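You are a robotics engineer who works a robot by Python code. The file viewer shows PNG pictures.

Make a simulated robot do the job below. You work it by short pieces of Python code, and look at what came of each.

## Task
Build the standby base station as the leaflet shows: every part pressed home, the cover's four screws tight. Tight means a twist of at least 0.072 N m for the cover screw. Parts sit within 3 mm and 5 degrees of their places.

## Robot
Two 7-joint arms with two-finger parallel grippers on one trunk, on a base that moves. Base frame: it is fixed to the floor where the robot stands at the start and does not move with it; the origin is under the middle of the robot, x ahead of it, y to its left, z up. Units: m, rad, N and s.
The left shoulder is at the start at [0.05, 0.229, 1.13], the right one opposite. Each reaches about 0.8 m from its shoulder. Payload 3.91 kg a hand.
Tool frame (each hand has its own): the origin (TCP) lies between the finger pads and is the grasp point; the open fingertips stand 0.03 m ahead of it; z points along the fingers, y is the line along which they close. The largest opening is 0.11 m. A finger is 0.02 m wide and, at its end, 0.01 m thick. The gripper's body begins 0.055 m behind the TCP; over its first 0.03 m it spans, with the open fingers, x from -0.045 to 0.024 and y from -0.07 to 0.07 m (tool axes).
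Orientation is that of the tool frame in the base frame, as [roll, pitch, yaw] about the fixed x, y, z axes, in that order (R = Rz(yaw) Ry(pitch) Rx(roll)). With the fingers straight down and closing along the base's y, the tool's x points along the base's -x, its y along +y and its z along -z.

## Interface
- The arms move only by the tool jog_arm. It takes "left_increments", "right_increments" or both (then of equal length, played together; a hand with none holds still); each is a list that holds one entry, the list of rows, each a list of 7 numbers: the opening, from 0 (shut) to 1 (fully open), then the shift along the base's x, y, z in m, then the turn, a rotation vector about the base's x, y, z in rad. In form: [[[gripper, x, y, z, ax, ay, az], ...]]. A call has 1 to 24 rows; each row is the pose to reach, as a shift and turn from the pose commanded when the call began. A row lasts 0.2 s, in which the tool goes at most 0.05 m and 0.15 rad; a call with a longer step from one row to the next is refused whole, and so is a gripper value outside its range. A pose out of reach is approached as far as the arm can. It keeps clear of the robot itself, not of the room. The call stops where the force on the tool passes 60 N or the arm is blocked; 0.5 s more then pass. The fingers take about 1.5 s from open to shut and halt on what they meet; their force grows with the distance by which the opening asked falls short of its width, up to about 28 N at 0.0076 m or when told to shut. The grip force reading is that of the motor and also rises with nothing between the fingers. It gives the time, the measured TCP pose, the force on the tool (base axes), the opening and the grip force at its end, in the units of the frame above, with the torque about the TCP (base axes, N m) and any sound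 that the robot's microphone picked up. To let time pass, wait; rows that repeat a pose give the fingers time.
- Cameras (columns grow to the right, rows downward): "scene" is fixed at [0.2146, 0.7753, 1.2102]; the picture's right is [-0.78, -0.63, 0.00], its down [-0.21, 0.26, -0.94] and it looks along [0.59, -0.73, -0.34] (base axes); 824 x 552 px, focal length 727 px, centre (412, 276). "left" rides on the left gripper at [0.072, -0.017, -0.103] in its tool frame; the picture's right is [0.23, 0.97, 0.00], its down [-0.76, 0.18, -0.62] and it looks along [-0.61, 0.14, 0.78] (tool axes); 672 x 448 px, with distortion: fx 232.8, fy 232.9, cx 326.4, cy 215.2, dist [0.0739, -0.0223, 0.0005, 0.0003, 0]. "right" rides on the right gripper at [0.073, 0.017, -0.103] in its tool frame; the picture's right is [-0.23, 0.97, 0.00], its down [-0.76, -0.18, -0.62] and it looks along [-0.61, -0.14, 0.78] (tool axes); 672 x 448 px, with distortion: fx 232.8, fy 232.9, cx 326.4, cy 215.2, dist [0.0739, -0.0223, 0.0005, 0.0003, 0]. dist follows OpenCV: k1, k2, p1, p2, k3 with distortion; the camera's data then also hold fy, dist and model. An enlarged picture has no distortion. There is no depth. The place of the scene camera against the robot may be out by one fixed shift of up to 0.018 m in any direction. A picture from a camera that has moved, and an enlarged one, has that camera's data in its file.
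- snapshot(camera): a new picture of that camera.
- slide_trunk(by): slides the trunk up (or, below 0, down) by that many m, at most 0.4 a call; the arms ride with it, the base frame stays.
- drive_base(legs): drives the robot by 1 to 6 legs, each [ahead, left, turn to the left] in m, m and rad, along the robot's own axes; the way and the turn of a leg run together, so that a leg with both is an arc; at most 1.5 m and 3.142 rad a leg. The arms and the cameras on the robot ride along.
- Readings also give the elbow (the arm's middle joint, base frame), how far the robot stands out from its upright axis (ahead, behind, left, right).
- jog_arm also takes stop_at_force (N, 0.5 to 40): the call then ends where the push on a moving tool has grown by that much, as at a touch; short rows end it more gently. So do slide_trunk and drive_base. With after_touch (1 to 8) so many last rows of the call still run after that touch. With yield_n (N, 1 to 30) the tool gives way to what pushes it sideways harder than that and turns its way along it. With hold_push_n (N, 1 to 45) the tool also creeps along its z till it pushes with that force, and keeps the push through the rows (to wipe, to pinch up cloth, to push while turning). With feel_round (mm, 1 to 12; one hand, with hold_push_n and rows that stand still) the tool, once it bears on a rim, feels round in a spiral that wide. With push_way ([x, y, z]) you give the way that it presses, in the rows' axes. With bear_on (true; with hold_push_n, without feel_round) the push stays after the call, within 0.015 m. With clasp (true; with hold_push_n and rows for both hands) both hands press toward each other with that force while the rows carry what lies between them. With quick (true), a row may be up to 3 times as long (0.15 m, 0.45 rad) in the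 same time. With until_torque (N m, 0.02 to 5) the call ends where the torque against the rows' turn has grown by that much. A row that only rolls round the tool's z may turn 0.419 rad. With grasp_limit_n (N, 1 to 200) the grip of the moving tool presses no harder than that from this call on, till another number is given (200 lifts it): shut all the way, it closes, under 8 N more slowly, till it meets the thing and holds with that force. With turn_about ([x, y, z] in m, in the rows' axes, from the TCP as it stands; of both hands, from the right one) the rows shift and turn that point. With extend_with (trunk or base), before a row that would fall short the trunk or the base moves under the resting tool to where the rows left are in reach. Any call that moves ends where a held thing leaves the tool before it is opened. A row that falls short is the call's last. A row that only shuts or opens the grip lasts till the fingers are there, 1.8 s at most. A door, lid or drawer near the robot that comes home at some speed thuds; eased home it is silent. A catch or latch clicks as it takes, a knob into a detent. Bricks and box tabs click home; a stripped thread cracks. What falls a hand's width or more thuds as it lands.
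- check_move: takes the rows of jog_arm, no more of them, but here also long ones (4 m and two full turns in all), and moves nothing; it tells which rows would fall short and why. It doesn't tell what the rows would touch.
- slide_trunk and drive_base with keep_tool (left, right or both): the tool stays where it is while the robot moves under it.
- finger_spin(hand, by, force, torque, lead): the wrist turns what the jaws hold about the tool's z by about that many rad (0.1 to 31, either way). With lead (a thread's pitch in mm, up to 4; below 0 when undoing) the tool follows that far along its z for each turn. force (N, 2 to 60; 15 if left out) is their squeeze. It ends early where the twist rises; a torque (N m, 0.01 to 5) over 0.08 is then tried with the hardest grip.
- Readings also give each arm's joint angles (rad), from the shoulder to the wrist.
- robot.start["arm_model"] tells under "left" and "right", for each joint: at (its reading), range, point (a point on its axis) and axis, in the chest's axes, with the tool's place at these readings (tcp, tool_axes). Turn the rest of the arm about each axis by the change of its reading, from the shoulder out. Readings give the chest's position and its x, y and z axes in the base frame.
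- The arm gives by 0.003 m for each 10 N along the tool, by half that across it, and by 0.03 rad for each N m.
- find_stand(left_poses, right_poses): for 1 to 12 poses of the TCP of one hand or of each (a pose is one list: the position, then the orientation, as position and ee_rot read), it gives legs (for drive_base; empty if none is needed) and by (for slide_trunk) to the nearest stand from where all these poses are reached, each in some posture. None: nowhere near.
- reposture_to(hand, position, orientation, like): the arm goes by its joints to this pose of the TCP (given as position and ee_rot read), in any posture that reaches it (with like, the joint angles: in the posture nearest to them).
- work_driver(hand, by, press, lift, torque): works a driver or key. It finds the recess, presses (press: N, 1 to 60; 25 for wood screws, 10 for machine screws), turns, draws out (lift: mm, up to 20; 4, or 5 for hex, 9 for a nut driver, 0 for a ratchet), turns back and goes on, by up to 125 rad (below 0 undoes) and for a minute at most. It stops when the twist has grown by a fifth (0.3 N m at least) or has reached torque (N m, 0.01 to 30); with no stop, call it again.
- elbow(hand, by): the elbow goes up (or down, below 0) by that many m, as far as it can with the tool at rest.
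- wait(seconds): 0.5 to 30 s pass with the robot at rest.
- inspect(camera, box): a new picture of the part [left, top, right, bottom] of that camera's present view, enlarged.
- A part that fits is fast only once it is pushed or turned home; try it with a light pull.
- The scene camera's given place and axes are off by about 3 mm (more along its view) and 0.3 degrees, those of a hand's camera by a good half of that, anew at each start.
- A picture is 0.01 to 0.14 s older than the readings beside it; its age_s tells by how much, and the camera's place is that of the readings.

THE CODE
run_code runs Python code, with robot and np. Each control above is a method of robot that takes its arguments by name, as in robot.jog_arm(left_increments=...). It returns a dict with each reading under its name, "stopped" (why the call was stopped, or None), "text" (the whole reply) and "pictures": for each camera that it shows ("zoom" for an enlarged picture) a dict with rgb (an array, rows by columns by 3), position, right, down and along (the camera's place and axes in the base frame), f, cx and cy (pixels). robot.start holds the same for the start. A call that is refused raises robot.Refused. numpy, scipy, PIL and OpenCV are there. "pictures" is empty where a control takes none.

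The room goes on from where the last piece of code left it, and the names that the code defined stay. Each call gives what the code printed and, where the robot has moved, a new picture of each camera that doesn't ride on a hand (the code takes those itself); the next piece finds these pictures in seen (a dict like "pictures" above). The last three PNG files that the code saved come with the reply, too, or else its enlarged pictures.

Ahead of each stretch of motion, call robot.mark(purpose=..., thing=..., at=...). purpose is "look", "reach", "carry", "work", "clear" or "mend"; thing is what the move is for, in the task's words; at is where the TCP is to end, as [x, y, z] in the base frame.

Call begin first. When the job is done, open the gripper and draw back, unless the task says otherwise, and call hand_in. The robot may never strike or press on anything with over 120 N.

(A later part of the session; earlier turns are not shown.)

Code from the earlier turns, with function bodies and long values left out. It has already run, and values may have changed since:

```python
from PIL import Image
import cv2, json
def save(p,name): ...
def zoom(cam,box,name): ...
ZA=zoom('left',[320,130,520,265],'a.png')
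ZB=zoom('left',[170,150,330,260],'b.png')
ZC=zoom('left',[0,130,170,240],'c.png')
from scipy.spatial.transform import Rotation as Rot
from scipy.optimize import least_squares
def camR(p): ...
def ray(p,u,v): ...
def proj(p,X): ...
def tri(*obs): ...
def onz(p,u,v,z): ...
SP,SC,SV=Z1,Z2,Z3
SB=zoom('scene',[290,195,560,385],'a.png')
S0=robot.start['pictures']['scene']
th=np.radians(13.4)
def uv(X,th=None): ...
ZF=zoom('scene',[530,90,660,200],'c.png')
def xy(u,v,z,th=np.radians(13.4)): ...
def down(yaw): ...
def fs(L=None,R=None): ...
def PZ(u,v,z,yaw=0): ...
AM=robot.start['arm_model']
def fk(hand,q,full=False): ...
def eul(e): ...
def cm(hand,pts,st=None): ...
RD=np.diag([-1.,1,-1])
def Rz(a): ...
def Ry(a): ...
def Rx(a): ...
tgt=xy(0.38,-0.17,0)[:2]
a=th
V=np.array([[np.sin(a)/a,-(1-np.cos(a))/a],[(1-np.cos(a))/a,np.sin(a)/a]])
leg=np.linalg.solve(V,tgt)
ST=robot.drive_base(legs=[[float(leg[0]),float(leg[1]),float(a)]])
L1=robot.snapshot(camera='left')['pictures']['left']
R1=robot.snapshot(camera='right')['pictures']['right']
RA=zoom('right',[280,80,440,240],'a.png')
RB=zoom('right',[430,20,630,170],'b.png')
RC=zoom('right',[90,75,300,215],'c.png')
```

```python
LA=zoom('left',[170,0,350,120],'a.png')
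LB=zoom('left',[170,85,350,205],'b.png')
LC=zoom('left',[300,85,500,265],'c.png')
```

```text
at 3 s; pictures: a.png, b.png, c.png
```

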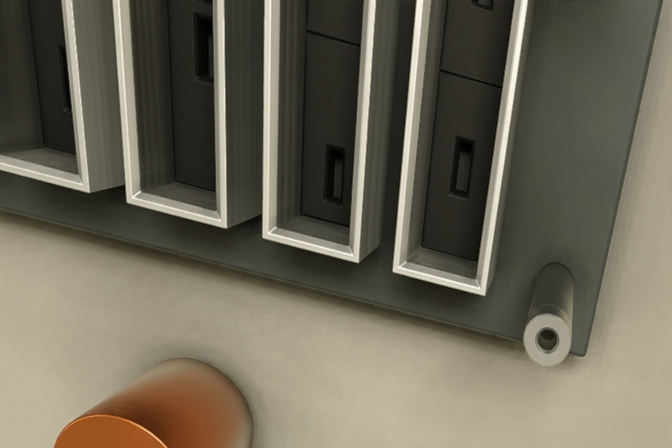

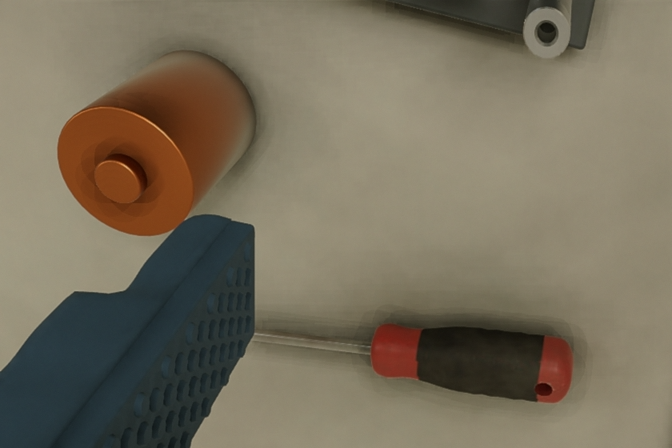

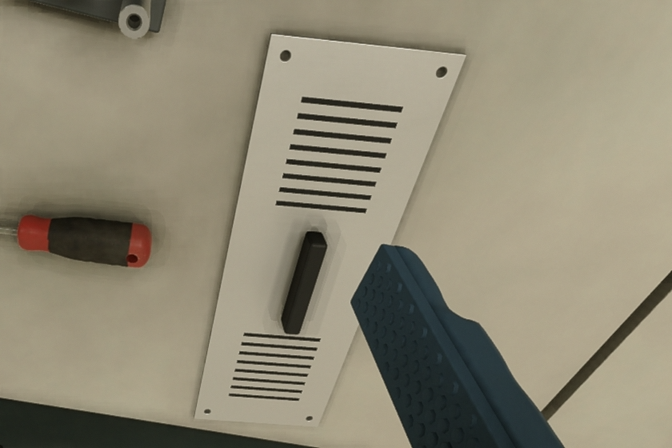

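```python
LD=zoom('left',[0,100,140,340],'a.png')
SF1=zoom('scene',[240,70,370,160],'b.png')
SF2=zoom('scene',[500,90,610,160],'c.png')
```

```text
at 3 s; pictures: a.png, b.png, c.png
```

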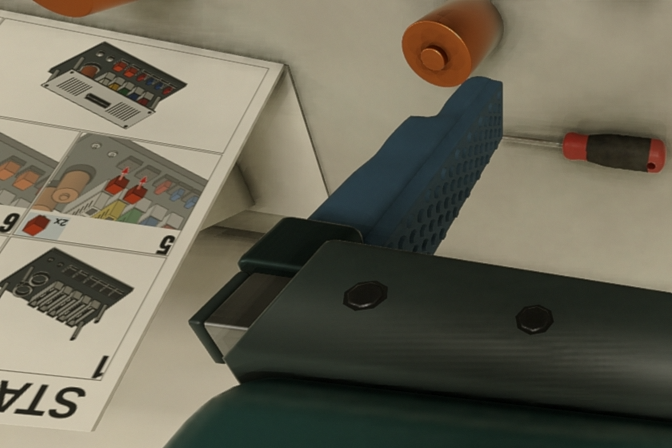

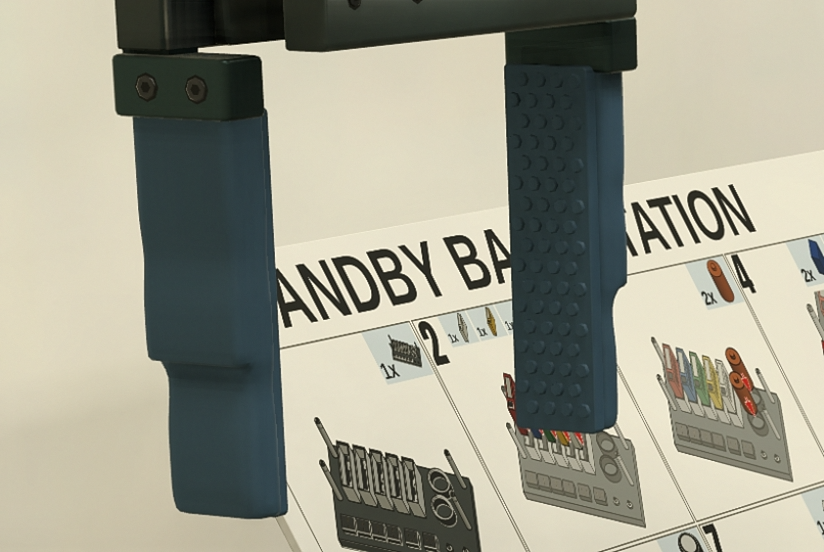

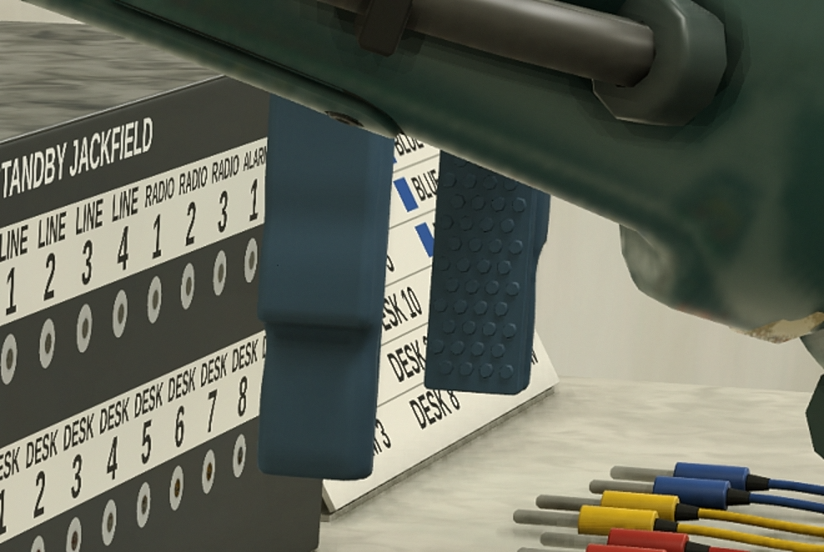

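```python
SB1=zoom('scene',[310,250,450,340],'a.png')
SB2=zoom('scene',[375,200,515,295],'b.png')
SB3=zoom('scene',[425,265,555,350],'c.png')
```

```text
at 3 s; pictures: a.png, b.png, c.png
```

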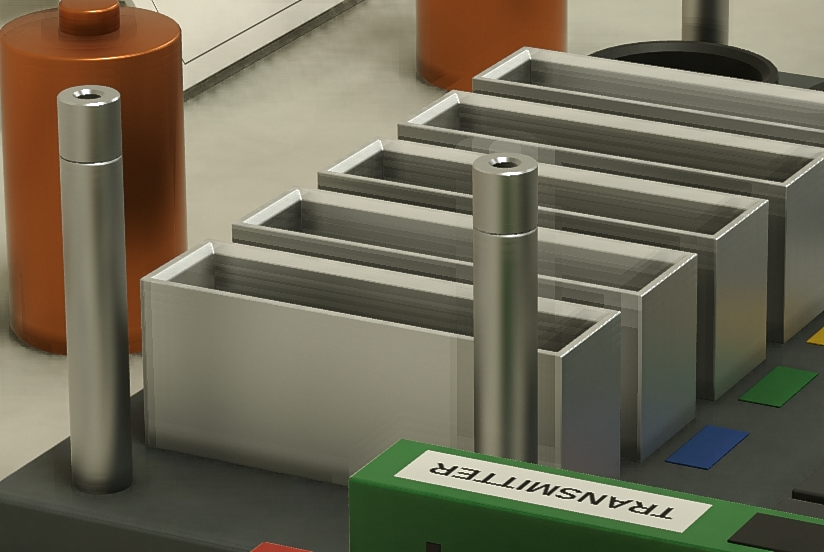

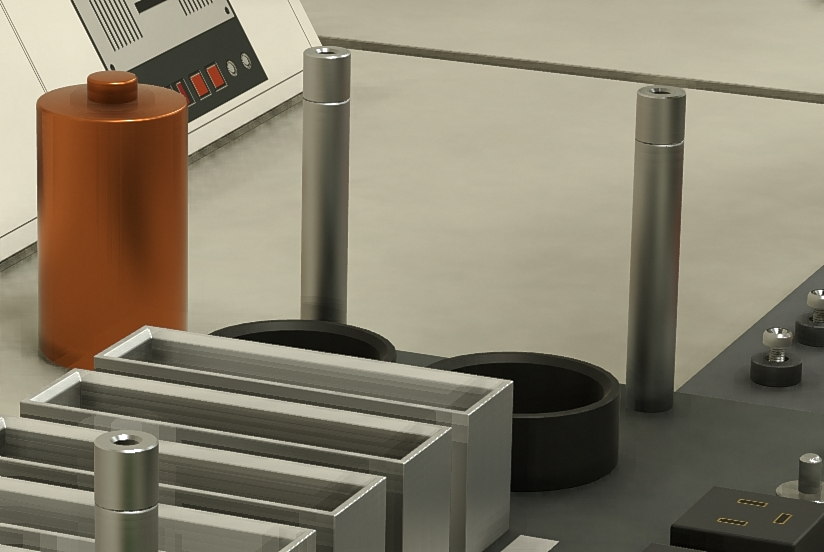

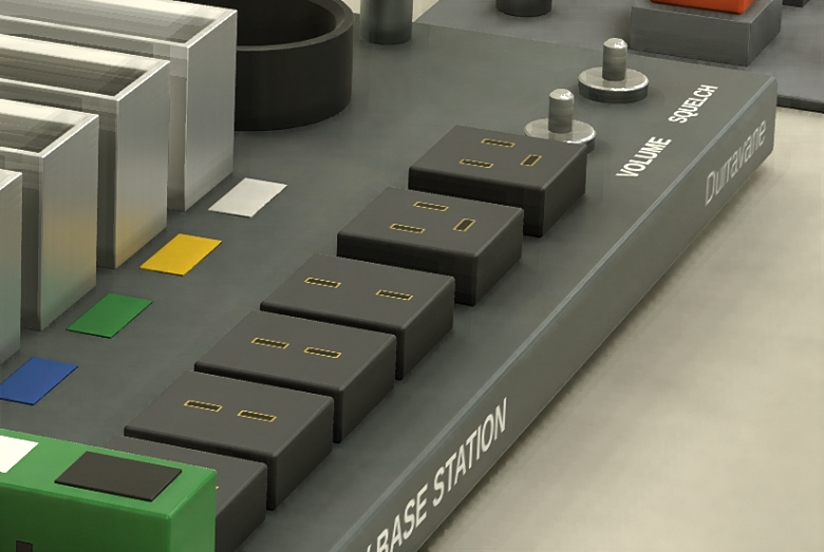

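```python
for p in (S0,SP,SC,SV,SB,SB1,SB2,SB3,SF1,SF2,ZF): p['cam']='scene'
for p in (ZA,ZB,ZC): p['cam']='left'; p['pre']=True
for p in (LA,LB,LC,LD,L1): p['cam']='left'
for p in (RA,RB,RC,R1): p['cam']='right'
OBS={
'blue nx+y':[(SC,402,312),(ZA,626,182)],'blue fx-y':[(SC,205,226),(ZA,503,339)],'blue fx+y':[(SC,172,251),(ZA,540,339)],
'green nx+y':[(SC,637,80),(ZA,161,187)],'green nx-y':[(SC,652,63),(ZA,115,187)],'green fx-y':[(SC,464,29),(ZA,107,343),(SB1,401,439)],'green fx+y':[(SC,446,44),(ZA,144,343),(SB1,349,477)],
'blue sq':[(SC,381,289),(ZA,592,208)],'white sq':[(SC,453,222),(ZA,476,209)],'red sq':[(SC,569,112),(ZA,251,211)],'green sq':[(SC,614,67),(ZA,137,212),(SB3,119,476)],
'plate nx-y':[(SC,699,226),(ZA,65,65)],
'hole1':[(SV,744,349),(ZA,98,404),(LC,285.5,55.5)],'hole2':[(SV,622,457),(ZA,236,391),(LC,441.5,72)],'hole3':[(SV,152,253),(LC,207,411)],
'squelch':[(SP,226,340),(ZC,479,268),(RA,216,153),(SB3,615,41)],'vol':[(SP,174,389),(ZC,576,268),(RA,300,134),(SB3,562,93)],
'screw1':[(SP,140,257),(ZC,337,351),(RA,57.5,281),(RC,534,337)],'screw4':[(SP,271,143),(ZC,74,352),(RC,313,384)],'screw3':[(SP,229,179),(ZC,161,351),(RC,384,369)],
'postFL':[(SB1,89,95),(LA,547,339),(LB,546,32)],'postNL':[(SB1,505,163),(RB,554,398),(SB2,125,440)],'postNR':[(SB2,661,92),(RA,214,354)],
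's1 f+':[(SB1,141,278),(LA,485,294)],'s1 f-':[(SB1,211,241),(LA,393,271)],'s2 f+':[(SB1,232,224),(LA,359,262)],'s2 f-':[(SB1,298,188),(LA,262,237)],
's3 f+':[(SB1,318,172),(LA,227,227)],'s3 f-':[(SB1,379,139),(LA,127,202)],'s4 f+':[(SB1,398,124),(LA,89,191),(RA,561,384),(SB2,20,402)],
's5 f+':[(SB1,473,78),(RA,489,398),(SB2,95,357)],'s5 f-':[(SB1,527,47),(RA,441,403),(SB2,146,325)],
's5 n+':[(RA,489,240),(SB2,468,415),(SB3,188,46)],'s5 n-':[(RA,427,252),(SB2,513,380),(SB3,236,10)],
's1 n+':[(SB1,560,356),(RB,394,354),(ZB,484,334)],'s1 n-':[(SB1,620,311),(RB,319,369),(ZB,420,334)],
's2 n+':[(SB1,640,294),(RB,291,375),(ZB,396,334)],'s2 n-':[(SB1,697,254),(RB,217,390),(ZB,334,334)],
's3 n+':[(SB1,716,238),(RB,191,395),(ZB,310,335)],
'f1n':[(RB,417.5,152),(ZB,484,172.5)],'f1f':[(RB,403,197),(ZB,488,203)],
'f2n':[(RB,314.5,182),(ZB,402.5,177),(SB3,257,416)],'f2f':[(RB,307.5,213),(ZB,407,199),(SB3,203,406)],
'f3n':[(RB,217,204),(ZB,320.5,177.5),(SB3,322,353)],'f3f':[(RB,212,234.5),(ZB,325.5,199),(SB3,269,343)],
'f4n':[(RB,124,220.5),(RA,600,46),(SB3,394,295)],'f4f':[(RB,120,261),(RA,597,83.5),(ZB,246,203.5),(SB3,322,283)],
'r1n':[(RA,494.5,72),(SB3,464,225)],'r1+':[(RA,511.5,91.5),(SB3,407,229)],'r1-':[(RA,478,99),(SB3,430,206)],
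'r2n':[(RA,394,95),(SB3,531,160)],'r2+':[(RA,411.5,114),(SB3,475,163)],'r2-':[(RA,379.5,121),(SB3,498,143)],
'tray n+':[(SP,591,425),(ZC,252,64),(RC,496,20)],'tray n-':[(SP,772,181),(RC,2,158)],'tray f-':[(SP,273,118),(RC,226,429)],
'knobF':[(SP,340,100),(RC,219,395)],'rel1 mark':[(SP,354,201),(RC,475.5,248.5),(ZC,212,278)],'rel2 mark':[(SP,405,150),(RC,362.5,276),(ZC,84,280)],
'cell1':[(SB,122,156),(LB,118,181)],
}
FING=[] # (pic,u,v,toolP,toolR,sx,sy,w,pre)
PL,RL=np.array(ST['left_position']),eul(ST['left_ee_rot']); PR,RR=np.array(ST['right_position']),eul(ST['right_ee_rot'])
FING+=[(LB,255,225,PL,RL,1,-1,.1098,0),(LB,254,338,PL,RL,-1,-1,.1098,0),(LC,383,244,PL,RL,1,1,.1098,0),(LC,351,301,PL,RL,-1,1,.1098,0),
(RA,507,180,PR,RR,1,1,.11,0),(RA,506,262,PR,RR,-1,1,.11,0),(RC,467,347,PR,RR,1,-1,.11,0),(RC,506,422,PR,RR,-1,-1,.11,0),
(SF1,519,425,PL,RL,-1,-1,.1098,0),(SF1,594,433,PL,RL,1,-1,.1098,0),(SF2,425,387,PR,RR,-1,-1,.11,0),(SF2,516,394,PR,RR,1,-1,.11,0),
(ZF,456,402,np.array(robot.start['left_position']),eul(robot.start['left_ee_rot']),-1,-1,.1098,1),(ZF,549,414,np.array(robot.start['left_position']),eul(robot.start['left_ee_rot']),1,-1,.1098,1)]
CI={'scene':0,'left':6,'right':12}
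CAL=np.zeros(24)
def cor(p,c=None):
    c=CAL if c is None else c
    i=CI[p['cam']]; R=camR(p); pos=np.array(p['position'])+R@c[i:i+3]; R=R@Rot.from_rotvec(c[i+3:i+6]).as_matrix()
    if p.get('pre'):
        Q=Rz(c[20]); pos=Q@pos+np.array([c[18],c[19],0]); R=Q@R
    q={k:p[k] for k in ('f','cx','cy','fy','dist') if k in p}; q.update(position=pos,right=R[:,0],down=R[:,1],along=R[:,2]); return q
def BA(verbose=True):
    global CAL,PT
    names=list(OBS); X0=np.array([tri(*[(cor(p),u,v) for p,u,v in OBS[n]])[0] for n in names])
    pri=np.array([.01]*3+[.005]*3+([.002]*3+[.003]*3)*2+[.003,.003,.003,.001,.0005,.0005])
    def res(x,det=False):
        c=x[:24]; X=x[24:].reshape(-1,3); cc={}; out=[]; lab=[]
        def g(p):
            if id(p) not in cc:
                q=cor(p,c); cc[id(p)]=(np.array(q['position']),np.array([q['right'],q['down'],q['along']]),q['f'],q['cx'],q['cy'])
            return cc[id(p)]
        def pj(p,Xp):
            o,M,f,cx,cy=g(p); d=M@(Xp-o); return np.array([d[0]/d[2]*f+cx,d[1]/d[2]*f+cy])
        for n,Xp in zip(names,X):
            for p,u,v in OBS[n]:
                out.append((pj(p,Xp)-(u,v))/(2. if p['cam']=='scene' else 1.2)); lab.append(n+' '+p['cam'])
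        for p,u,v,P,R,sx,sy,w,pre in FING:
            Xp=P+R@np.array([sx*(.01+c[21]),sy*(w/2+c[22]),.03+c[23]])
            if pre: Xp=Rz(c[20])@Xp+np.array([c[18],c[19],0])
            out.append((pj(p,Xp)-(u,v))/(4. if p['cam']=='scene' else 2.)); lab.append('fing '+p['cam'])
        if det: return out,lab
        return np.r_[np.concatenate(out),c/pri]
    s=least_squares(res,np.r_[CAL,X0.ravel()],loss='soft_l1',x_scale=1e-3)
    CAL=s.x[:24]; PT=dict(zip(names,s.x[24:].reshape(-1,3)))
    o,l=res(s.x,True)
    if verbose:
        print('rms',np.sqrt(np.mean(np.square(o)))); print(CAL.reshape(4,6))
        for a,b in zip(o,l):
            if np.linalg.norm(a)>2 or b.startswith('fing'): print('  res',b,np.round(a,1))
BA()
for n in PT: print(n,uv(PT[n]))
```

```text
rms 0.37360694473956685
[[-0.0018  0.0095  0.0061  0.0077 -0.0002 -0.005 ]
 [-0.0011 -0.0015 -0.001  -0.004  -0.0036  0.0006]
 [-0.0012  0.0006  0.004  -0.0013 -0.0009 -0.0003]
 [ 0.0007 -0.0012  0.     -0.0003  0.0013 -0.0001]]
  res fing left [-0.1  0.2]
  res fing left [ 0.4 -2.5]
  res fing left [-0.5 -0.4]
  res fing left [-0.2  0.1]
  res fing right [0.1 0. ]
  res fing right [-0.1  0.2]
  res fing right [-0.5 -0.4]
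  res fing right [0.4 0.2]
  res fing scene [-0.6  0.3]
  res fing scene [ 0.3 -0. ]
  res fing scene [-0.3 -0.3]
  res fing scene [ 0.1 -0.4]
  res fing scene [-0.1 -0.3]
  res fing scene [-1.4 -0.4]
blue nx+y [0.6545 0.2631 0.8755]
blue fx-y [0.7541 0.2431 0.8751]
blue fx+y [0.7543 0.2634 0.8748]
green nx+y [0.6551 0.0473 0.8765]
green nx-y [0.6556 0.026  0.876 ]
green fx-y [0.7554 0.0274 0.8756]
green fx+y [0.7557 0.0477 0.8754]
blue sq [0.6688 0.2535 0.8757]
white sq [0.6691 0.1988 0.8753]
red sq [0.6691 0.0915 0.8762]
green sq [0.6696 0.0373 0.876 ]
plate nx-y [0.636  0.0049 0.7829]
hole1 [0.9049 0.035  0.7841]
hole2 [0.8913 0.1379 0.7842]
hole3 [1.238  0.0789 0.7843]
squelch [ 0.711  -0.3853  0.8194]
vol [ 0.711  -0.3413  0.8193]
screw1 [ 0.7734 -0.5042  0.7999]
screw4 [ 0.7737 -0.6391  0.7999]
screw3 [ 0.7737 -0.5947  0.7996]
postFL [ 0.8829 -0.0653  0.8997]
postNL [ 0.7795 -0.0654  0.8996]
postNR [ 0.779  -0.4011  0.8995]
s1 f+ [ 0.8851 -0.0878  0.8481]
s1 f- [ 0.8853 -0.1188  0.847 ]
s2 f+ [ 0.8853 -0.1297  0.8477]
s2 f- [ 0.8854 -0.1612  0.8468]
s3 f+ [ 0.8852 -0.172   0.8477]
s3 f- [ 0.8855 -0.2033  0.8466]
s4 f+ [ 0.8851 -0.214   0.8476]
s5 f+ [ 0.8853 -0.256   0.8477]
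s5 f- [ 0.8839 -0.2849  0.8483]
s5 n+ [ 0.7769 -0.2559  0.8477]
s5 n- [ 0.7771 -0.2873  0.8474]
s1 n+ [ 0.7773 -0.088   0.8475]
s1 n- [ 0.7771 -0.1187  0.8477]
s2 n+ [ 0.7773 -0.1302  0.8478]
s2 n- [ 0.7773 -0.161   0.8474]
s3 n+ [ 0.7774 -0.1723  0.8477]
f1n [ 0.7029 -0.0833  0.8191]
f1f [ 0.72   -0.0834  0.819 ]
f2n [ 0.7053 -0.1212  0.8188]
f2f [ 0.7174 -0.1211  0.8189]
f3n [ 0.7053 -0.1592  0.8187]
f3f [ 0.7175 -0.1593  0.8187]
f4n [ 0.7028 -0.1972  0.8188]
f4f [ 0.7198 -0.1972  0.8188]
r1n [ 0.7033 -0.2453  0.8187]
r1+ [ 0.7142 -0.2372  0.8187]
r1- [ 0.7143 -0.2531  0.8188]
r2n [ 0.703  -0.2932  0.8188]
r2+ [ 0.7143 -0.2855  0.8187]
r2- [ 0.7141 -0.3014  0.8187]
tray n+ [ 0.6291 -0.465   0.7821]
tray n- [ 0.63   -0.7244  0.7833]
tray f- [ 0.7989 -0.7238  0.7835]
knobF [ 0.7676 -0.6946  0.801 ]
rel1 mark [ 0.7095 -0.4997  0.827 ]
rel2 mark [ 0.7104 -0.5582  0.8268]
cell1 [ 0.9721 -0.2057  0.8703]
at 3 s; pictures: none, as the robot has not moved
```

```python
TH=np.radians(13.4); Q=Rz(TH)
def W(p): return Q@np.array(p,float)          # table axes -> base
def T(X): return Q.T@np.array(X,float)
G={'left':1.0,'right':1.0}
def upd(r):
    global ST
    if 'left_position' in r: ST=r
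    return r
def pos(h): return T(ST[h+'_position'])
def ori(h): return Q.T@eul(ST[h+'_ee_rot'])     # in table axes
def show(h,r=None):
    r=r or ST
    e=Rot.from_matrix(Q.T@eul(r[h+'_ee_rot'])@RD.T).as_rotvec()
    print(h,'t',r['time'],'p',T(r[h+'_position']),'rot',np.round(np.degrees(e),2),'F',np.round(T(r[h+'_force']),1),'M',np.round(T(r[h+'_ft_torque']),3),'w',r[h+'_gripper_width'],'gf',r[h+'_grasp_force'],'stop',r['stopped'])
    ex=[l for l in r['text'].split('\n') if not l.startswith(('left_','right_','time','trunk travel','robot x','stands out','chest'))]
    if ex: print('   ',' | '.join(ex))
def curve(pts,rad=0.04):
    pts=[np.array(p,float) for p in pts]; out=[pts[0]]
    for i in range(1,len(pts)-1):
        a,b,c=pts[i-1],pts[i],pts[i+1]; l1=np.linalg.norm(b-a); l2=np.linalg.norm(c-b)
        if l1<1e-6 or l2<1e-6: continue
        rr=rad[i-1] if isinstance(rad,(list,tuple)) else rad
        r1=min(rr,l1*(0.5 if i>1 else 0.95)); r2=min(rr,l2*(0.5 if i<len(pts)-2 else 0.95))
        p0=b+(a-b)/l1*r1; p2=b+(c-b)/l2*r2
        for t in np.linspace(0,1,12): out.append((1-t)**2*p0+2*t*(1-t)*b+t*t*p2)
    out.append(pts[-1]); out=np.array(out)
    s=np.r_[0,np.cumsum(np.linalg.norm(np.diff(out,axis=0),axis=1))]
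    return out,s
def prof(n):
    t=(np.arange(n)+.5)/n; v=np.minimum(1,np.minimum(t,1-t)/0.25+0.15); return np.cumsum(v)/v.sum()
def sstep(f,a,b):
    return float(np.clip((f-a)/(b-a),0,1))
def plan(h,way,R=None,g=None,n=None,step=0.036,rstep=0.12,rad=0.04,gwin=(0,0.8),rwin=(0,1),P0=None,R0=None):
    P0=pos(h) if P0 is None else np.array(P0,float); R0=ori(h) if R0 is None else R0
    R=R0 if R is None else R; g0=G[h]; g=g0 if g is None else g
    c,s=curve([P0]+list(way),rad); rv=Rot.from_matrix(R@R0.T).as_rotvec()
    if n is None: n=int(min(24,max(2,np.ceil(max(s[-1]/step,np.linalg.norm(rv)/rstep/(rwin[1]-rwin[0]))/0.8))))
    rows=[]
    for f in prof(n):
        p=np.array([np.interp(f*s[-1],s,c[:,k]) for k in range(3)]) if s[-1]>1e-9 else P0
        rows.append([float(np.clip(g0+(g-g0)*sstep(f,*gwin),0,1))]+[float(x) for x in W(p-P0)]+[float(x) for x in W(rv*sstep(f,*rwin))])
    return rows
def jog(rows,**kw):
    r=upd(robot.jog_arm(**{h+'_increments':[v] for h,v in rows.items()},**kw))
    for h,v in rows.items(): G[h]=v[-1][0]
    for h in rows: show(h)
    return r
def chk(rows): return robot.check_move(**{h+'_increments':[v] for h,v in rows.items()})['text']
def go(h,way,kw={},**k):
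    rows={h:plan(h,way,**k)}; t=chk(rows)
    if 'every row' not in t: raise Exception(t)
    return jog(rows,**kw)
def grip(h,w,**kw): return jog({h:[[float(w/0.11),0,0,0,0,0,0]]},**kw)
def mark(purpose,thing,p): robot.mark(purpose=purpose,thing=thing,at=[float(x) for x in W(p)])
def snap(cam,name=None):
    p=robot.snapshot(camera=cam)['pictures'][cam]; p['cam']=cam
    if name: save(p,name)
    return p
def zoom(cam,box,name=None):
    p=robot.inspect(camera=cam,box=[int(round(b)) for b in box])['pictures']['zoom']; p['cam']=cam
    if name: save(p,name)
    return p
def pj(p,X): return proj(cor(p),np.atleast_2d(np.array(X,float))@Q.T)
def at(p,u,v,z): return T(onz(cor(p),u,v,z))
def tr(*obs):
    X,e=tri(*[(cor(p),u,v) for p,u,v in obs]); return T(X),np.round(e,4)
def look(cam,X,size,name=None,pts=None):
    full=snap(cam); c=pj(full,X); H,Wd=full['rgb'].shape[:2]; w=size; hh=size*H/Wd
    l=np.clip(c[0]-w/2,0,Wd-w); t=np.clip(c[1]-hh/2,0,H-hh)
    p=zoom(cam,[l,t,l+w,t+hh],name)
    if pts is not None and name: draw(p,pts,name)
    return p
def draw(p,pts,name,col=(255,0,255)):
    im=np.ascontiguousarray(p['rgb']).astype(np.uint8).copy()
    for u,v in np.atleast_2d(pj(p,pts)):
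        if abs(u)<1e4 and abs(v)<1e4: cv2.drawMarker(im,(int(round(u)),int(round(v))),col,cv2.MARKER_CROSS,9,1)
    Image.fromarray(im).save(name)
def rect(u,v,z,du,dv): return [[u+a*du/2,v+b*dv/2,z] for a in(-1,1) for b in(-1,1)]
CARD={'blue':.2533,'white':.199,'yellow':.145,'red':.0913,'green':.0372}; CU=.705; CZ=.8757
SLOT={'red':-.1034,'blue':-.1455,'green':-.1876,'yellow':-.2296,'white':-.2716}; SU=.8312; SZ=.8476
mark('reach','red POWER card',[CU,CARD['red'],CZ+.006])
go('left',[[CU,CARD['red'],.99],[CU,CARD['red'],.93]],R=RD,g=.042/.11)
print(ST['left_joint angles'])
H1=look('left',[CU,CARD['red'],CZ],260,'a.png',pts=rect(CU,CARD['red'],CZ,.1,.0205))
H2=look('scene',[CU,CARD['red'],CZ+.02],200,'b.png',pts=[pos('left')+ori('left')@np.array([a*.0097,b*ST['left_gripper_width']/2,.03]) for a in(-1,1) for b in(-1,1)])
```

```text
left t 5.2 p [0.7063 0.09   0.9286] rot [0.15 0.   0.27] F [ 0.3 -0.7  0.4] M [-0.005  0.022 -0.04 ] w 0.0419 gf 0.1 stop None
    left joints allow a turn about the tool's z of: [0.873, -5.061]
[1.641, 1.213, -1.702, 2.299, -1.595, 1.508, -2.054]
at 5 s; pictures: scene, a.png, b.png
```

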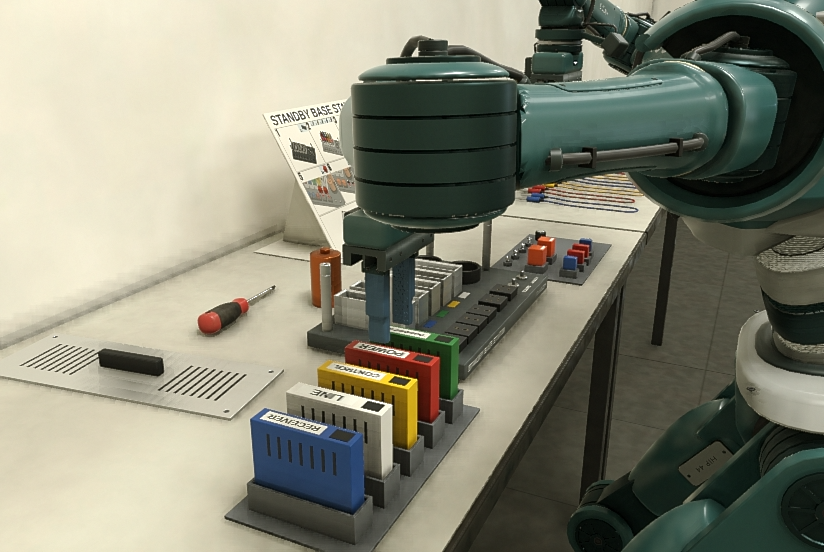

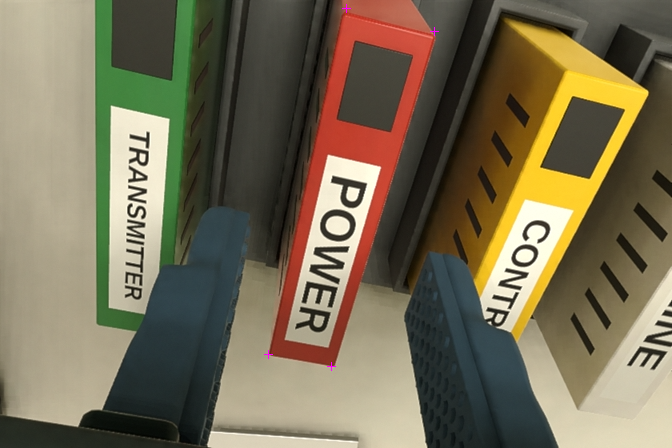

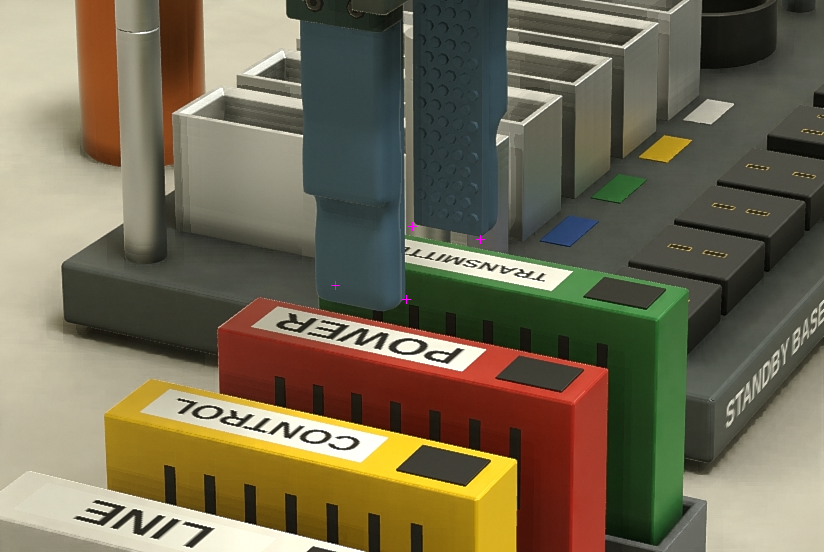

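```python
go('left',[[CU,CARD['red'],CZ+.006]],R=RD)
grip('left',0)
H1=look('left',[CU,CARD['red'],CZ],330,'a.png',pts=rect(CU,CARD['red'],CZ,.1,.0205))
```

```text
left t 6.2 p [0.7053 0.0929 0.881 ] rot [ 0.15  0.11 -0.47] F [ 1.2  0.7 -0.4] M [ 0.032  0.003 -0.03 ] w 0.0419 gf 0.0 stop None
    left joints allow a turn about the tool's z of: [0.873, -5.061]
left t 6.9 p [0.7053 0.093  0.8813] rot [-0.26  0.   -0.36] F [ 0.2  1.2 -0.1] M [ 0.008 -0.095  0.01 ] w 0.0215 gf 28.2 stop None
    left joints allow a turn about the tool's z of: [0.873, -5.061]
at 7 s; pictures: scene, a.png
```

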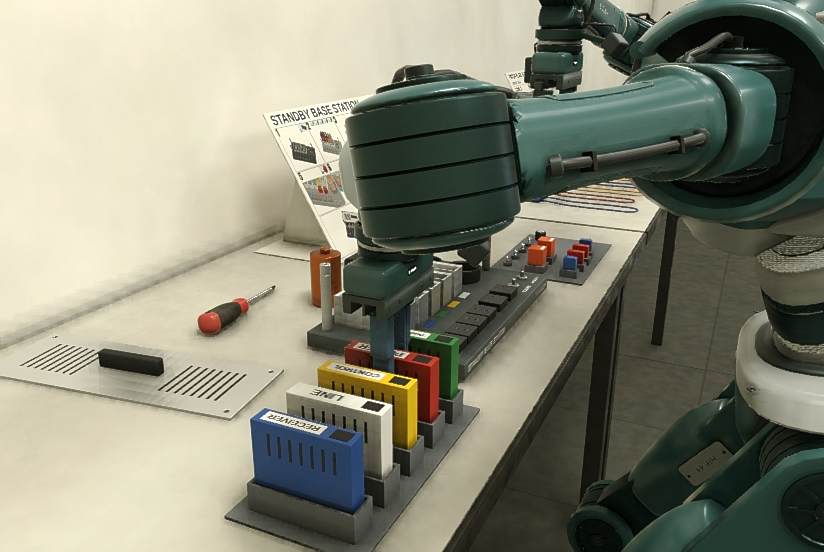

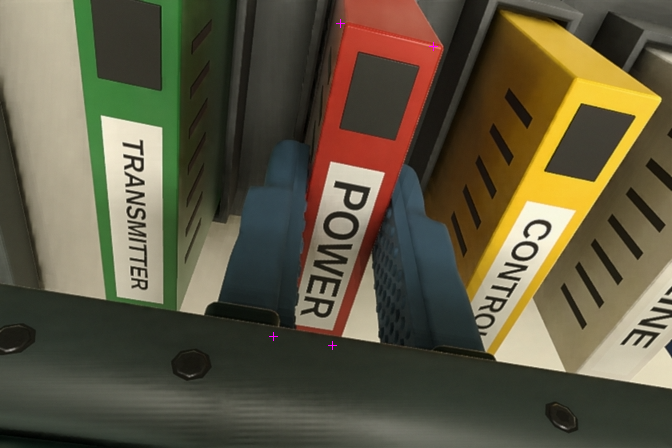

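```python
EST={h:[pos(h),ori(h)] for h in ('left','right')}
def blend(h,k):
    P,R=EST[h]; EST[h]=[P+(pos(h)-P)*k, Rot.from_rotvec(Rot.from_matrix(ori(h)@R.T).as_rotvec()*k).as_matrix()@R]
def jog(rows,contact=False,**kw):
    r=upd(robot.jog_arm(**{h+'_increments':[v] for h,v in rows.items()},**kw))
    for h,v in rows.items():
        G[h]=v[-1][0]
        EST[h]=[EST[h][0]+T(v[-1][1:4]), Rot.from_rotvec(T(v[-1][4:7])).as_matrix()@EST[h][1]]
        if r['stopped'] or 'hold_push_n' in kw or 'yield_n' in kw:
            F=T(r[h+'_force']); z=ori(h)[:,2]; Fz=(F@z)*z
            EST[h]=[pos(h)-Fz*0.0003-(F-Fz)*0.00015,ori(h)]
        elif not contact and np.linalg.norm(r[h+'_force'])<5: blend(h,0.4)
        show(h)
    return r
def pl(h,way,meas=False,**k):
    if not meas: k.setdefault('P0',EST[h][0]); k.setdefault('R0',EST[h][1])
    return plan(h,way,**k)
def go(h,way,kw={},**k):
    rows={h:pl(h,way,**k)}; t=chk(rows)
    if 'every row' not in t: raise Exception(t)
    return jog(rows,**kw)
def show(h,r=None):
    r=r or ST
    e=Rot.from_matrix(Q.T@eul(r[h+'_ee_rot'])@RD.T).as_rotvec()
    print(h,'t',r['time'],'p',T(r[h+'_position']),'rot',np.round(np.degrees(e),2),'F',np.round(T(r[h+'_force']),1),'M',np.round(T(r[h+'_ft_torque']),3),'w',r[h+'_gripper_width'],'gf',r[h+'_grasp_force'],'stop',r['stopped'])
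    ex=[l for l in r['text'].split('\n') if not l.startswith(('left_','right_','time','trunk travel','robot x','stands out','chest','left joints allow','right joints allow'))]
    if ex: print('   ',' | '.join(ex))
mark('carry','red POWER card',[SU,SLOT['red'],.89])
p=pos('left')
go('left',[[p[0],p[1],1.02],[SU,SLOT['red'],1.02],[SU,SLOT['red'],.962]],R=RD,rad=[.05,.025],step=.03)
pts=rect(SU,SLOT['red'],SZ,.108,.031)
H1=look('left',[SU-.03,SLOT['red'],SZ+.03],300,'a.png',pts=pts)
H2=look('scene',[SU,SLOT['red'],SZ+.04],200,'b.png')
H3=look('right',[SU-.02,SLOT['red'],SZ+.03],150,'c.png',pts=pts)
```

```text
left t 10.7 p [ 0.8303 -0.1031  0.9637] rot [-0.09  0.17  0.21] F [-0.4 -0.2 -1.6] M [ 0.    0.   -0.04] w 0.0212 gf 27.9 stop None
at 11 s; pictures: scene, a.png, b.png, c.png
```

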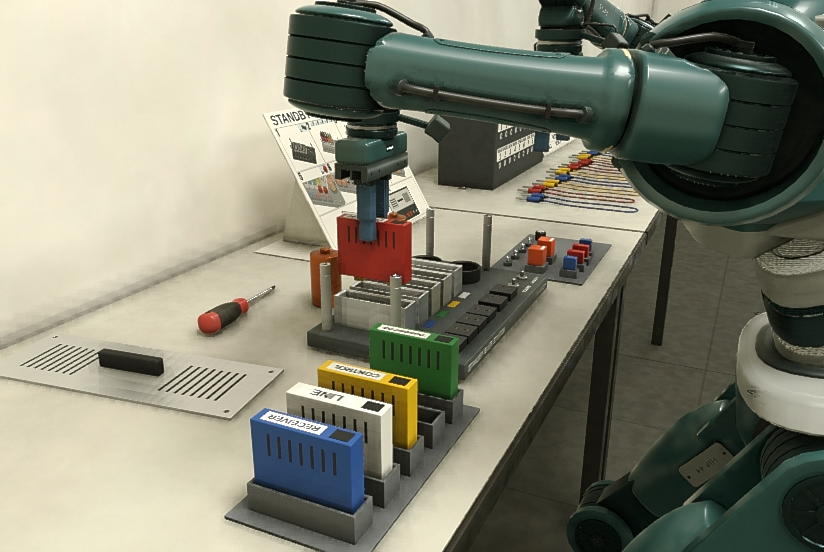

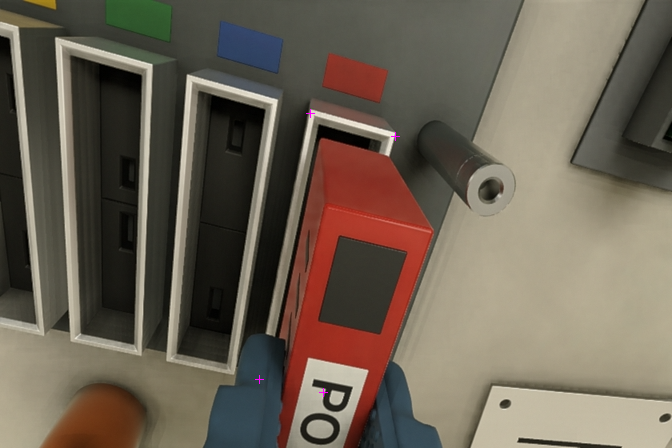

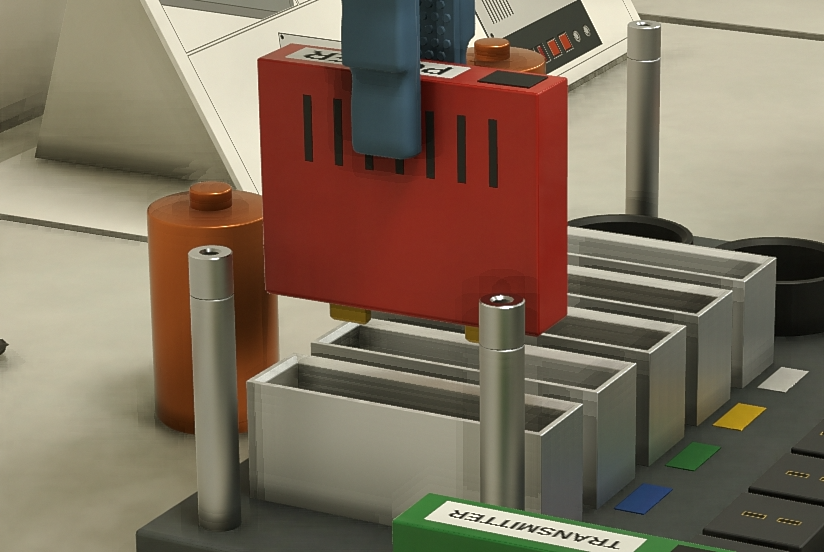

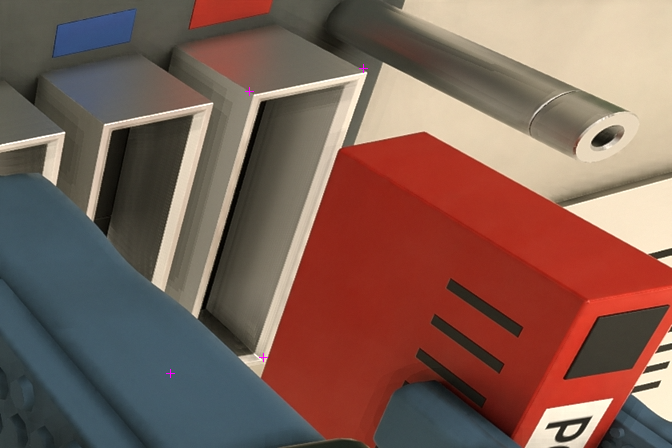

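```python
print('nb+',tr((H2,541,334),(H1,388,154),(H3,425,132)))
print('nb-',tr((H2,567,318),(H1,320,139),(H3,341,149)))
print('nt+',tr((H2,540,93),(H1,432,231)))
print('nt-',tr((H2,567,77),(H1,324,207),(H3,585,300)))
def onv(p,u,v,vv):
    o,d=ray(cor(p),u,v); o=T(o); d=T(d); return o+d*(vv-o[1])/d[1]
def onu(p,u,v,uu):
    o,d=ray(cor(p),u,v); o=T(o); d=T(d); return o+d*(uu-o[0])/d[0]
print('fb+',onv(H2,266,293,-.0925),'ft+',onv(H2,258,59,-.0925),'blade',onv(H2,331,317,-.101),onv(H2,365,323,-.101))
print('slot inner', at(H1,198,91,SZ-.003),at(H1,267,108,SZ-.003),at(H1,187,74,SZ),at(H1,280,97,SZ))
```

```text
nb+ (array([ 0.7799, -0.0931,  0.8804]), array([0.0009, 0.001 , 0.0016]))
nb- (array([ 0.7808, -0.1138,  0.8794]), array([0.0012, 0.0012, 0.0018]))
nt+ (array([ 0.78  , -0.0926,  0.958 ]), array([0.0001, 0.0001]))
nt- (array([ 0.7809, -0.1139,  0.9582]), array([0.0004, 0.0004, 0.0006]))
fb+ [ 0.8798 -0.0925  0.878 ] ft+ [ 0.8801 -0.0925  0.957 ] blade [ 0.8603 -0.101   0.87  ] [ 0.8476 -0.101   0.87  ]
slot inner [ 0.78   -0.1577  0.8446] [ 0.7795 -0.1337  0.8446] [ 0.7758 -0.1613  0.8476] [ 0.7751 -0.1298  0.8476]
at 11 s; pictures: none, as the robot has not moved
```

```python
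go('left',[[.8308,-.1034,.945],[.8308,-.1034,.884]],R=RD,n=16,kw=dict(stop_at_force=12))
H2=look('scene',[SU,SLOT['red'],SZ+.02],160,'b.png')
```

```text
left t 14.1 p [ 0.8328 -0.1035  0.9043] rot [ 0.15 -0.06 -0.13] F [ 1.2  1.2 -7.9] M [ 0.089 -0.186 -0.05 ] w 0.0212 gf 28.3 stop stopped in row 13 (left hand): the force on the tool changed by as much as was asked; the commanded pose now lies on the row's line, as far along as the tool got
    heard: snap | stopped in row 13 (left hand): the force on the tool changed by as much as was asked; the commanded pose now lies on the row's line, as far along as the tool got
at 14 s; pictures: scene, b.png
```

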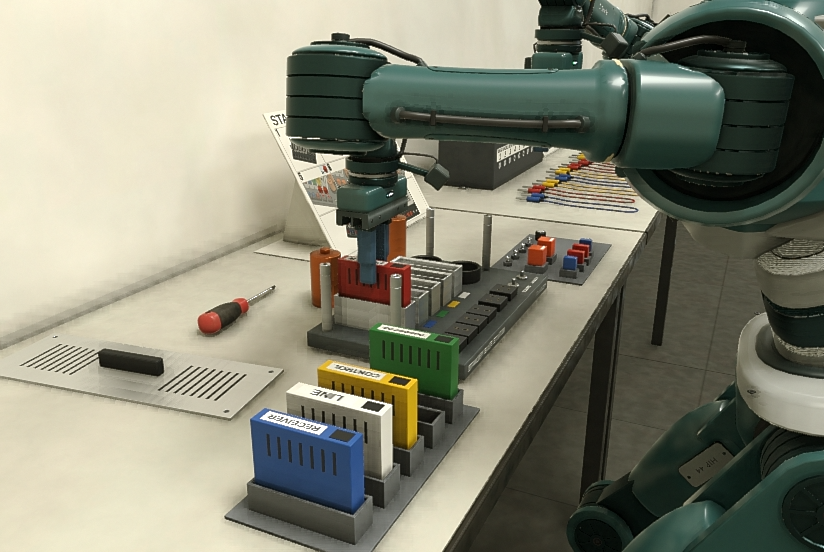

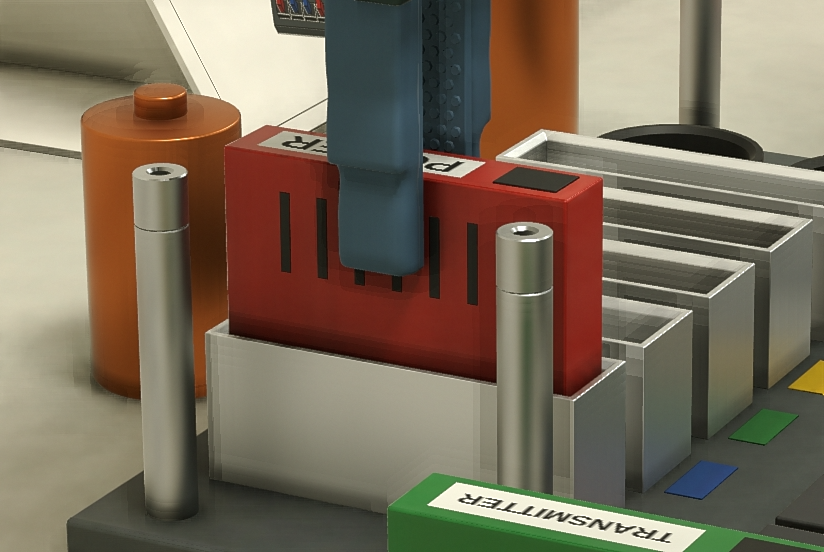

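```python
mark('work','red POWER card',[SU,SLOT['red'],.90])
jog({'left':[[0,0,0,0,0,0,0]]*4},hold_push_n=20)
H2=look('scene',[SU,SLOT['red'],SZ+.02],160,'b.png')
```

```text
left t 15.1 p [ 0.8314 -0.1026  0.9046] rot [ 0.38 -0.4  -0.01] F [ 1.   5.  18.1] M [ 0.318  0.212 -0.04 ] w 0.0212 gf 28.0 stop None
at 15 s; pictures: scene, b.png
```

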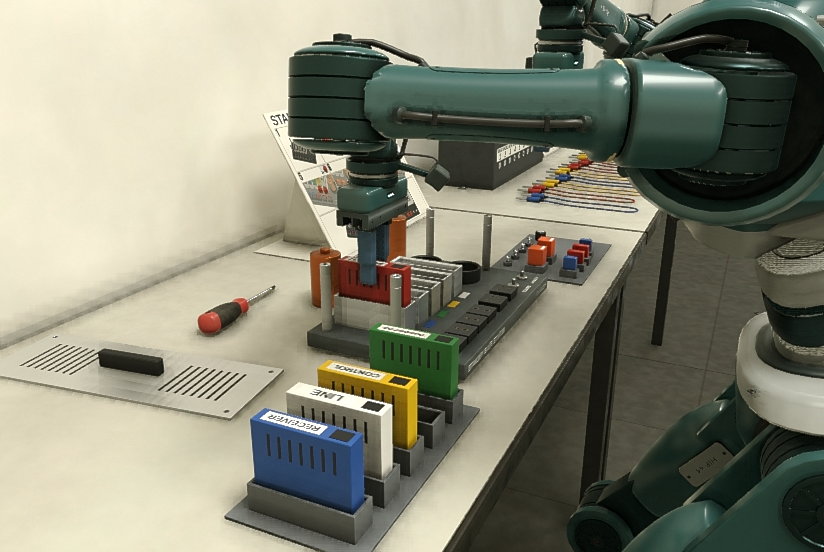

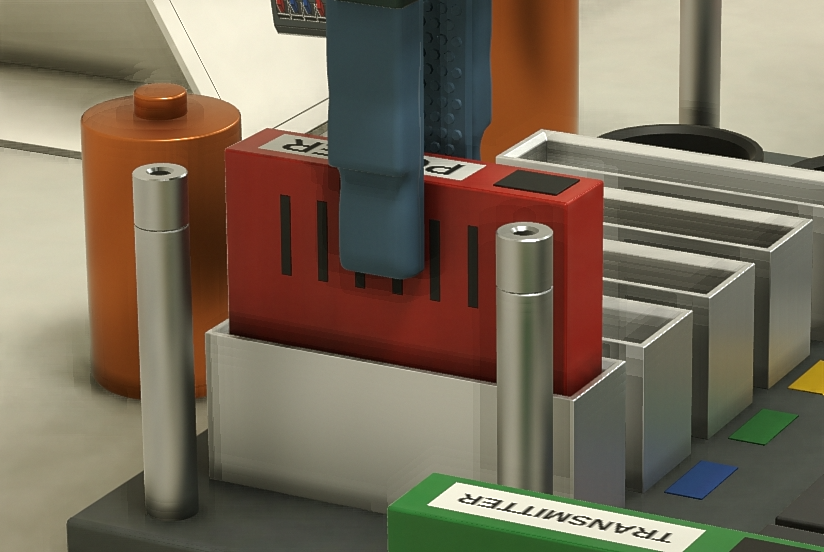

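```python
print(onv(H2,226,147,-.0925),onv(H2,568,197,-.0925))
def release(h,w,thing,up):
    p=pos(h); mark('clear',thing,[p[0],p[1],up])
    d=W(p-EST[h][0])
    return jog({h:[[float(w/.11)]+[float(x) for x in d]+[0,0,0]]*2},contact=True)
release('left',.030,'red POWER card',.96)
def to_card(c,zs=.975):
    p=pos('left'); mark('reach',c+' card',[CU,CARD[c],CZ+.006])
    go('left',[[p[0],p[1],zs],[CU,CARD[c],zs],[CU,CARD[c],CZ+.006]],R=RD,g=.042/.11,gwin=(.2,.7),rad=[.035,.045],step=.034)
    return look('left',[CU,CARD[c],CZ],330,'a.png',pts=rect(CU,CARD[c],CZ,.1,.0215))
H1=to_card('blue')
H2=look('scene',[SU,SLOT['red'],SZ+.02],160,'b.png')
```

```text
[ 0.8801 -0.0925  0.8988] [ 0.7809 -0.0925  0.8999]
left t 15.8 p [ 0.8305 -0.1052  0.8981] rot [ 0.21  0.17 -0.02] F [-1.4  0.   0.7] M [-0.002 -0.051  0.02 ] w 0.0304 gf 0.1 stop None
left t 20.0 p [0.7041 0.2513 0.8754] rot [-0.26  0.34 -0.19] F [-1.   0.4  0.4] M [-0.003  0.032  0.02 ] w 0.0415 gf 0.1 stop None
at 20 s; pictures: scene, a.png, b.png
```

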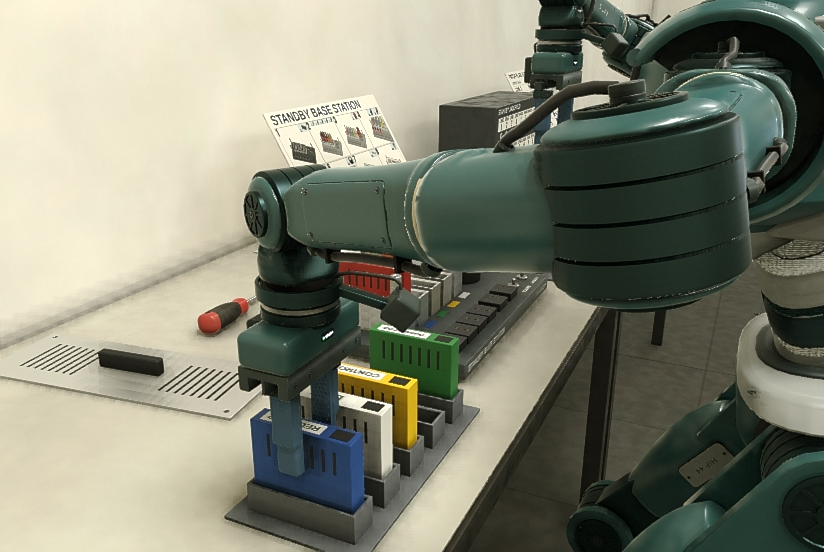

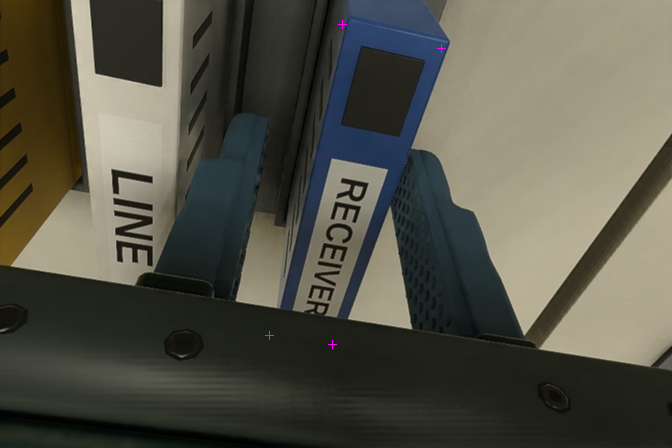

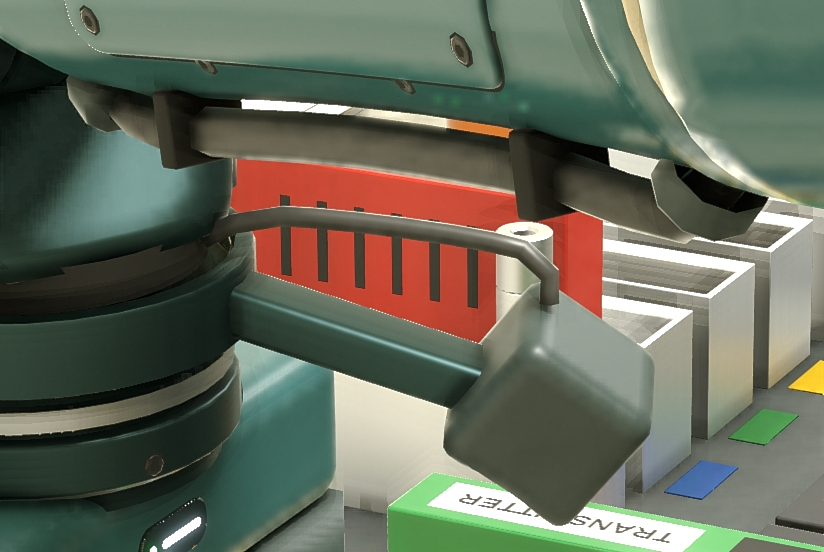

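```python
def take(h,tgt,w0,R=RD,**kw):
    d=W(np.array(tgt)-pos(h)); rv=W(Rot.from_matrix(R@ori(h).T).as_rotvec())*0.6
    EST[h]=[pos(h),ori(h)]
    row=[float(x) for x in d]+[float(x) for x in rv]
    return jog({h:[[float(w0/.11)]+row,[0]+row]},**kw)
take('left',[CU,CARD['blue']+.0005,pos('left')[2]],.034)
GZ=pos('left')[2]-CZ; GU=pos('left')[0]-CU
def card_over(c):
    mark('carry',c+' card',[SU,SLOT[c],.899+GZ])
    p=pos('left'); zt=.915+.089+GZ+.008
    go('left',[[p[0],p[1],zt],[SU+GU,SLOT[c],zt],[SU+GU,SLOT[c],.952+GZ]],R=RD,rad=[.045,.02],step=.032)
    P=pos('left'); R=ori('left')
    corners=[P+R@RD.T@np.array([a*.05-GU,b*.0105,-GZ-zz]) for a in(-1,1) for b in(-1,1) for zz in(0,.08)]
    pts=rect(SU,SLOT[c],SZ,.108,.031)
    A=look('left',[SU-.03,SLOT[c],SZ+.03],260,'a.png',pts=pts+corners)
    B=look('scene',[SU,SLOT[c],SZ+.05],180,'b.png',pts=corners)
    return A,B
H1,H2=card_over('blue')
```

```text
left t 20.9 p [0.705  0.2538 0.8755] rot [-0.26  0.34 -0.19] F [0.2 0.1 0.2] M [-0.041 -0.     0.01 ] w 0.0218 gf 28.0 stop None
left t 26.1 p [ 0.8313 -0.1459  0.9493] rot [ 0.21 -0.   -0.13] F [ 0.1 -1.2 -1.6] M [-0.017  0.014 -0.02 ] w 0.0218 gf 28.3 stop None
at 26 s; pictures: scene, a.png, b.png
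```

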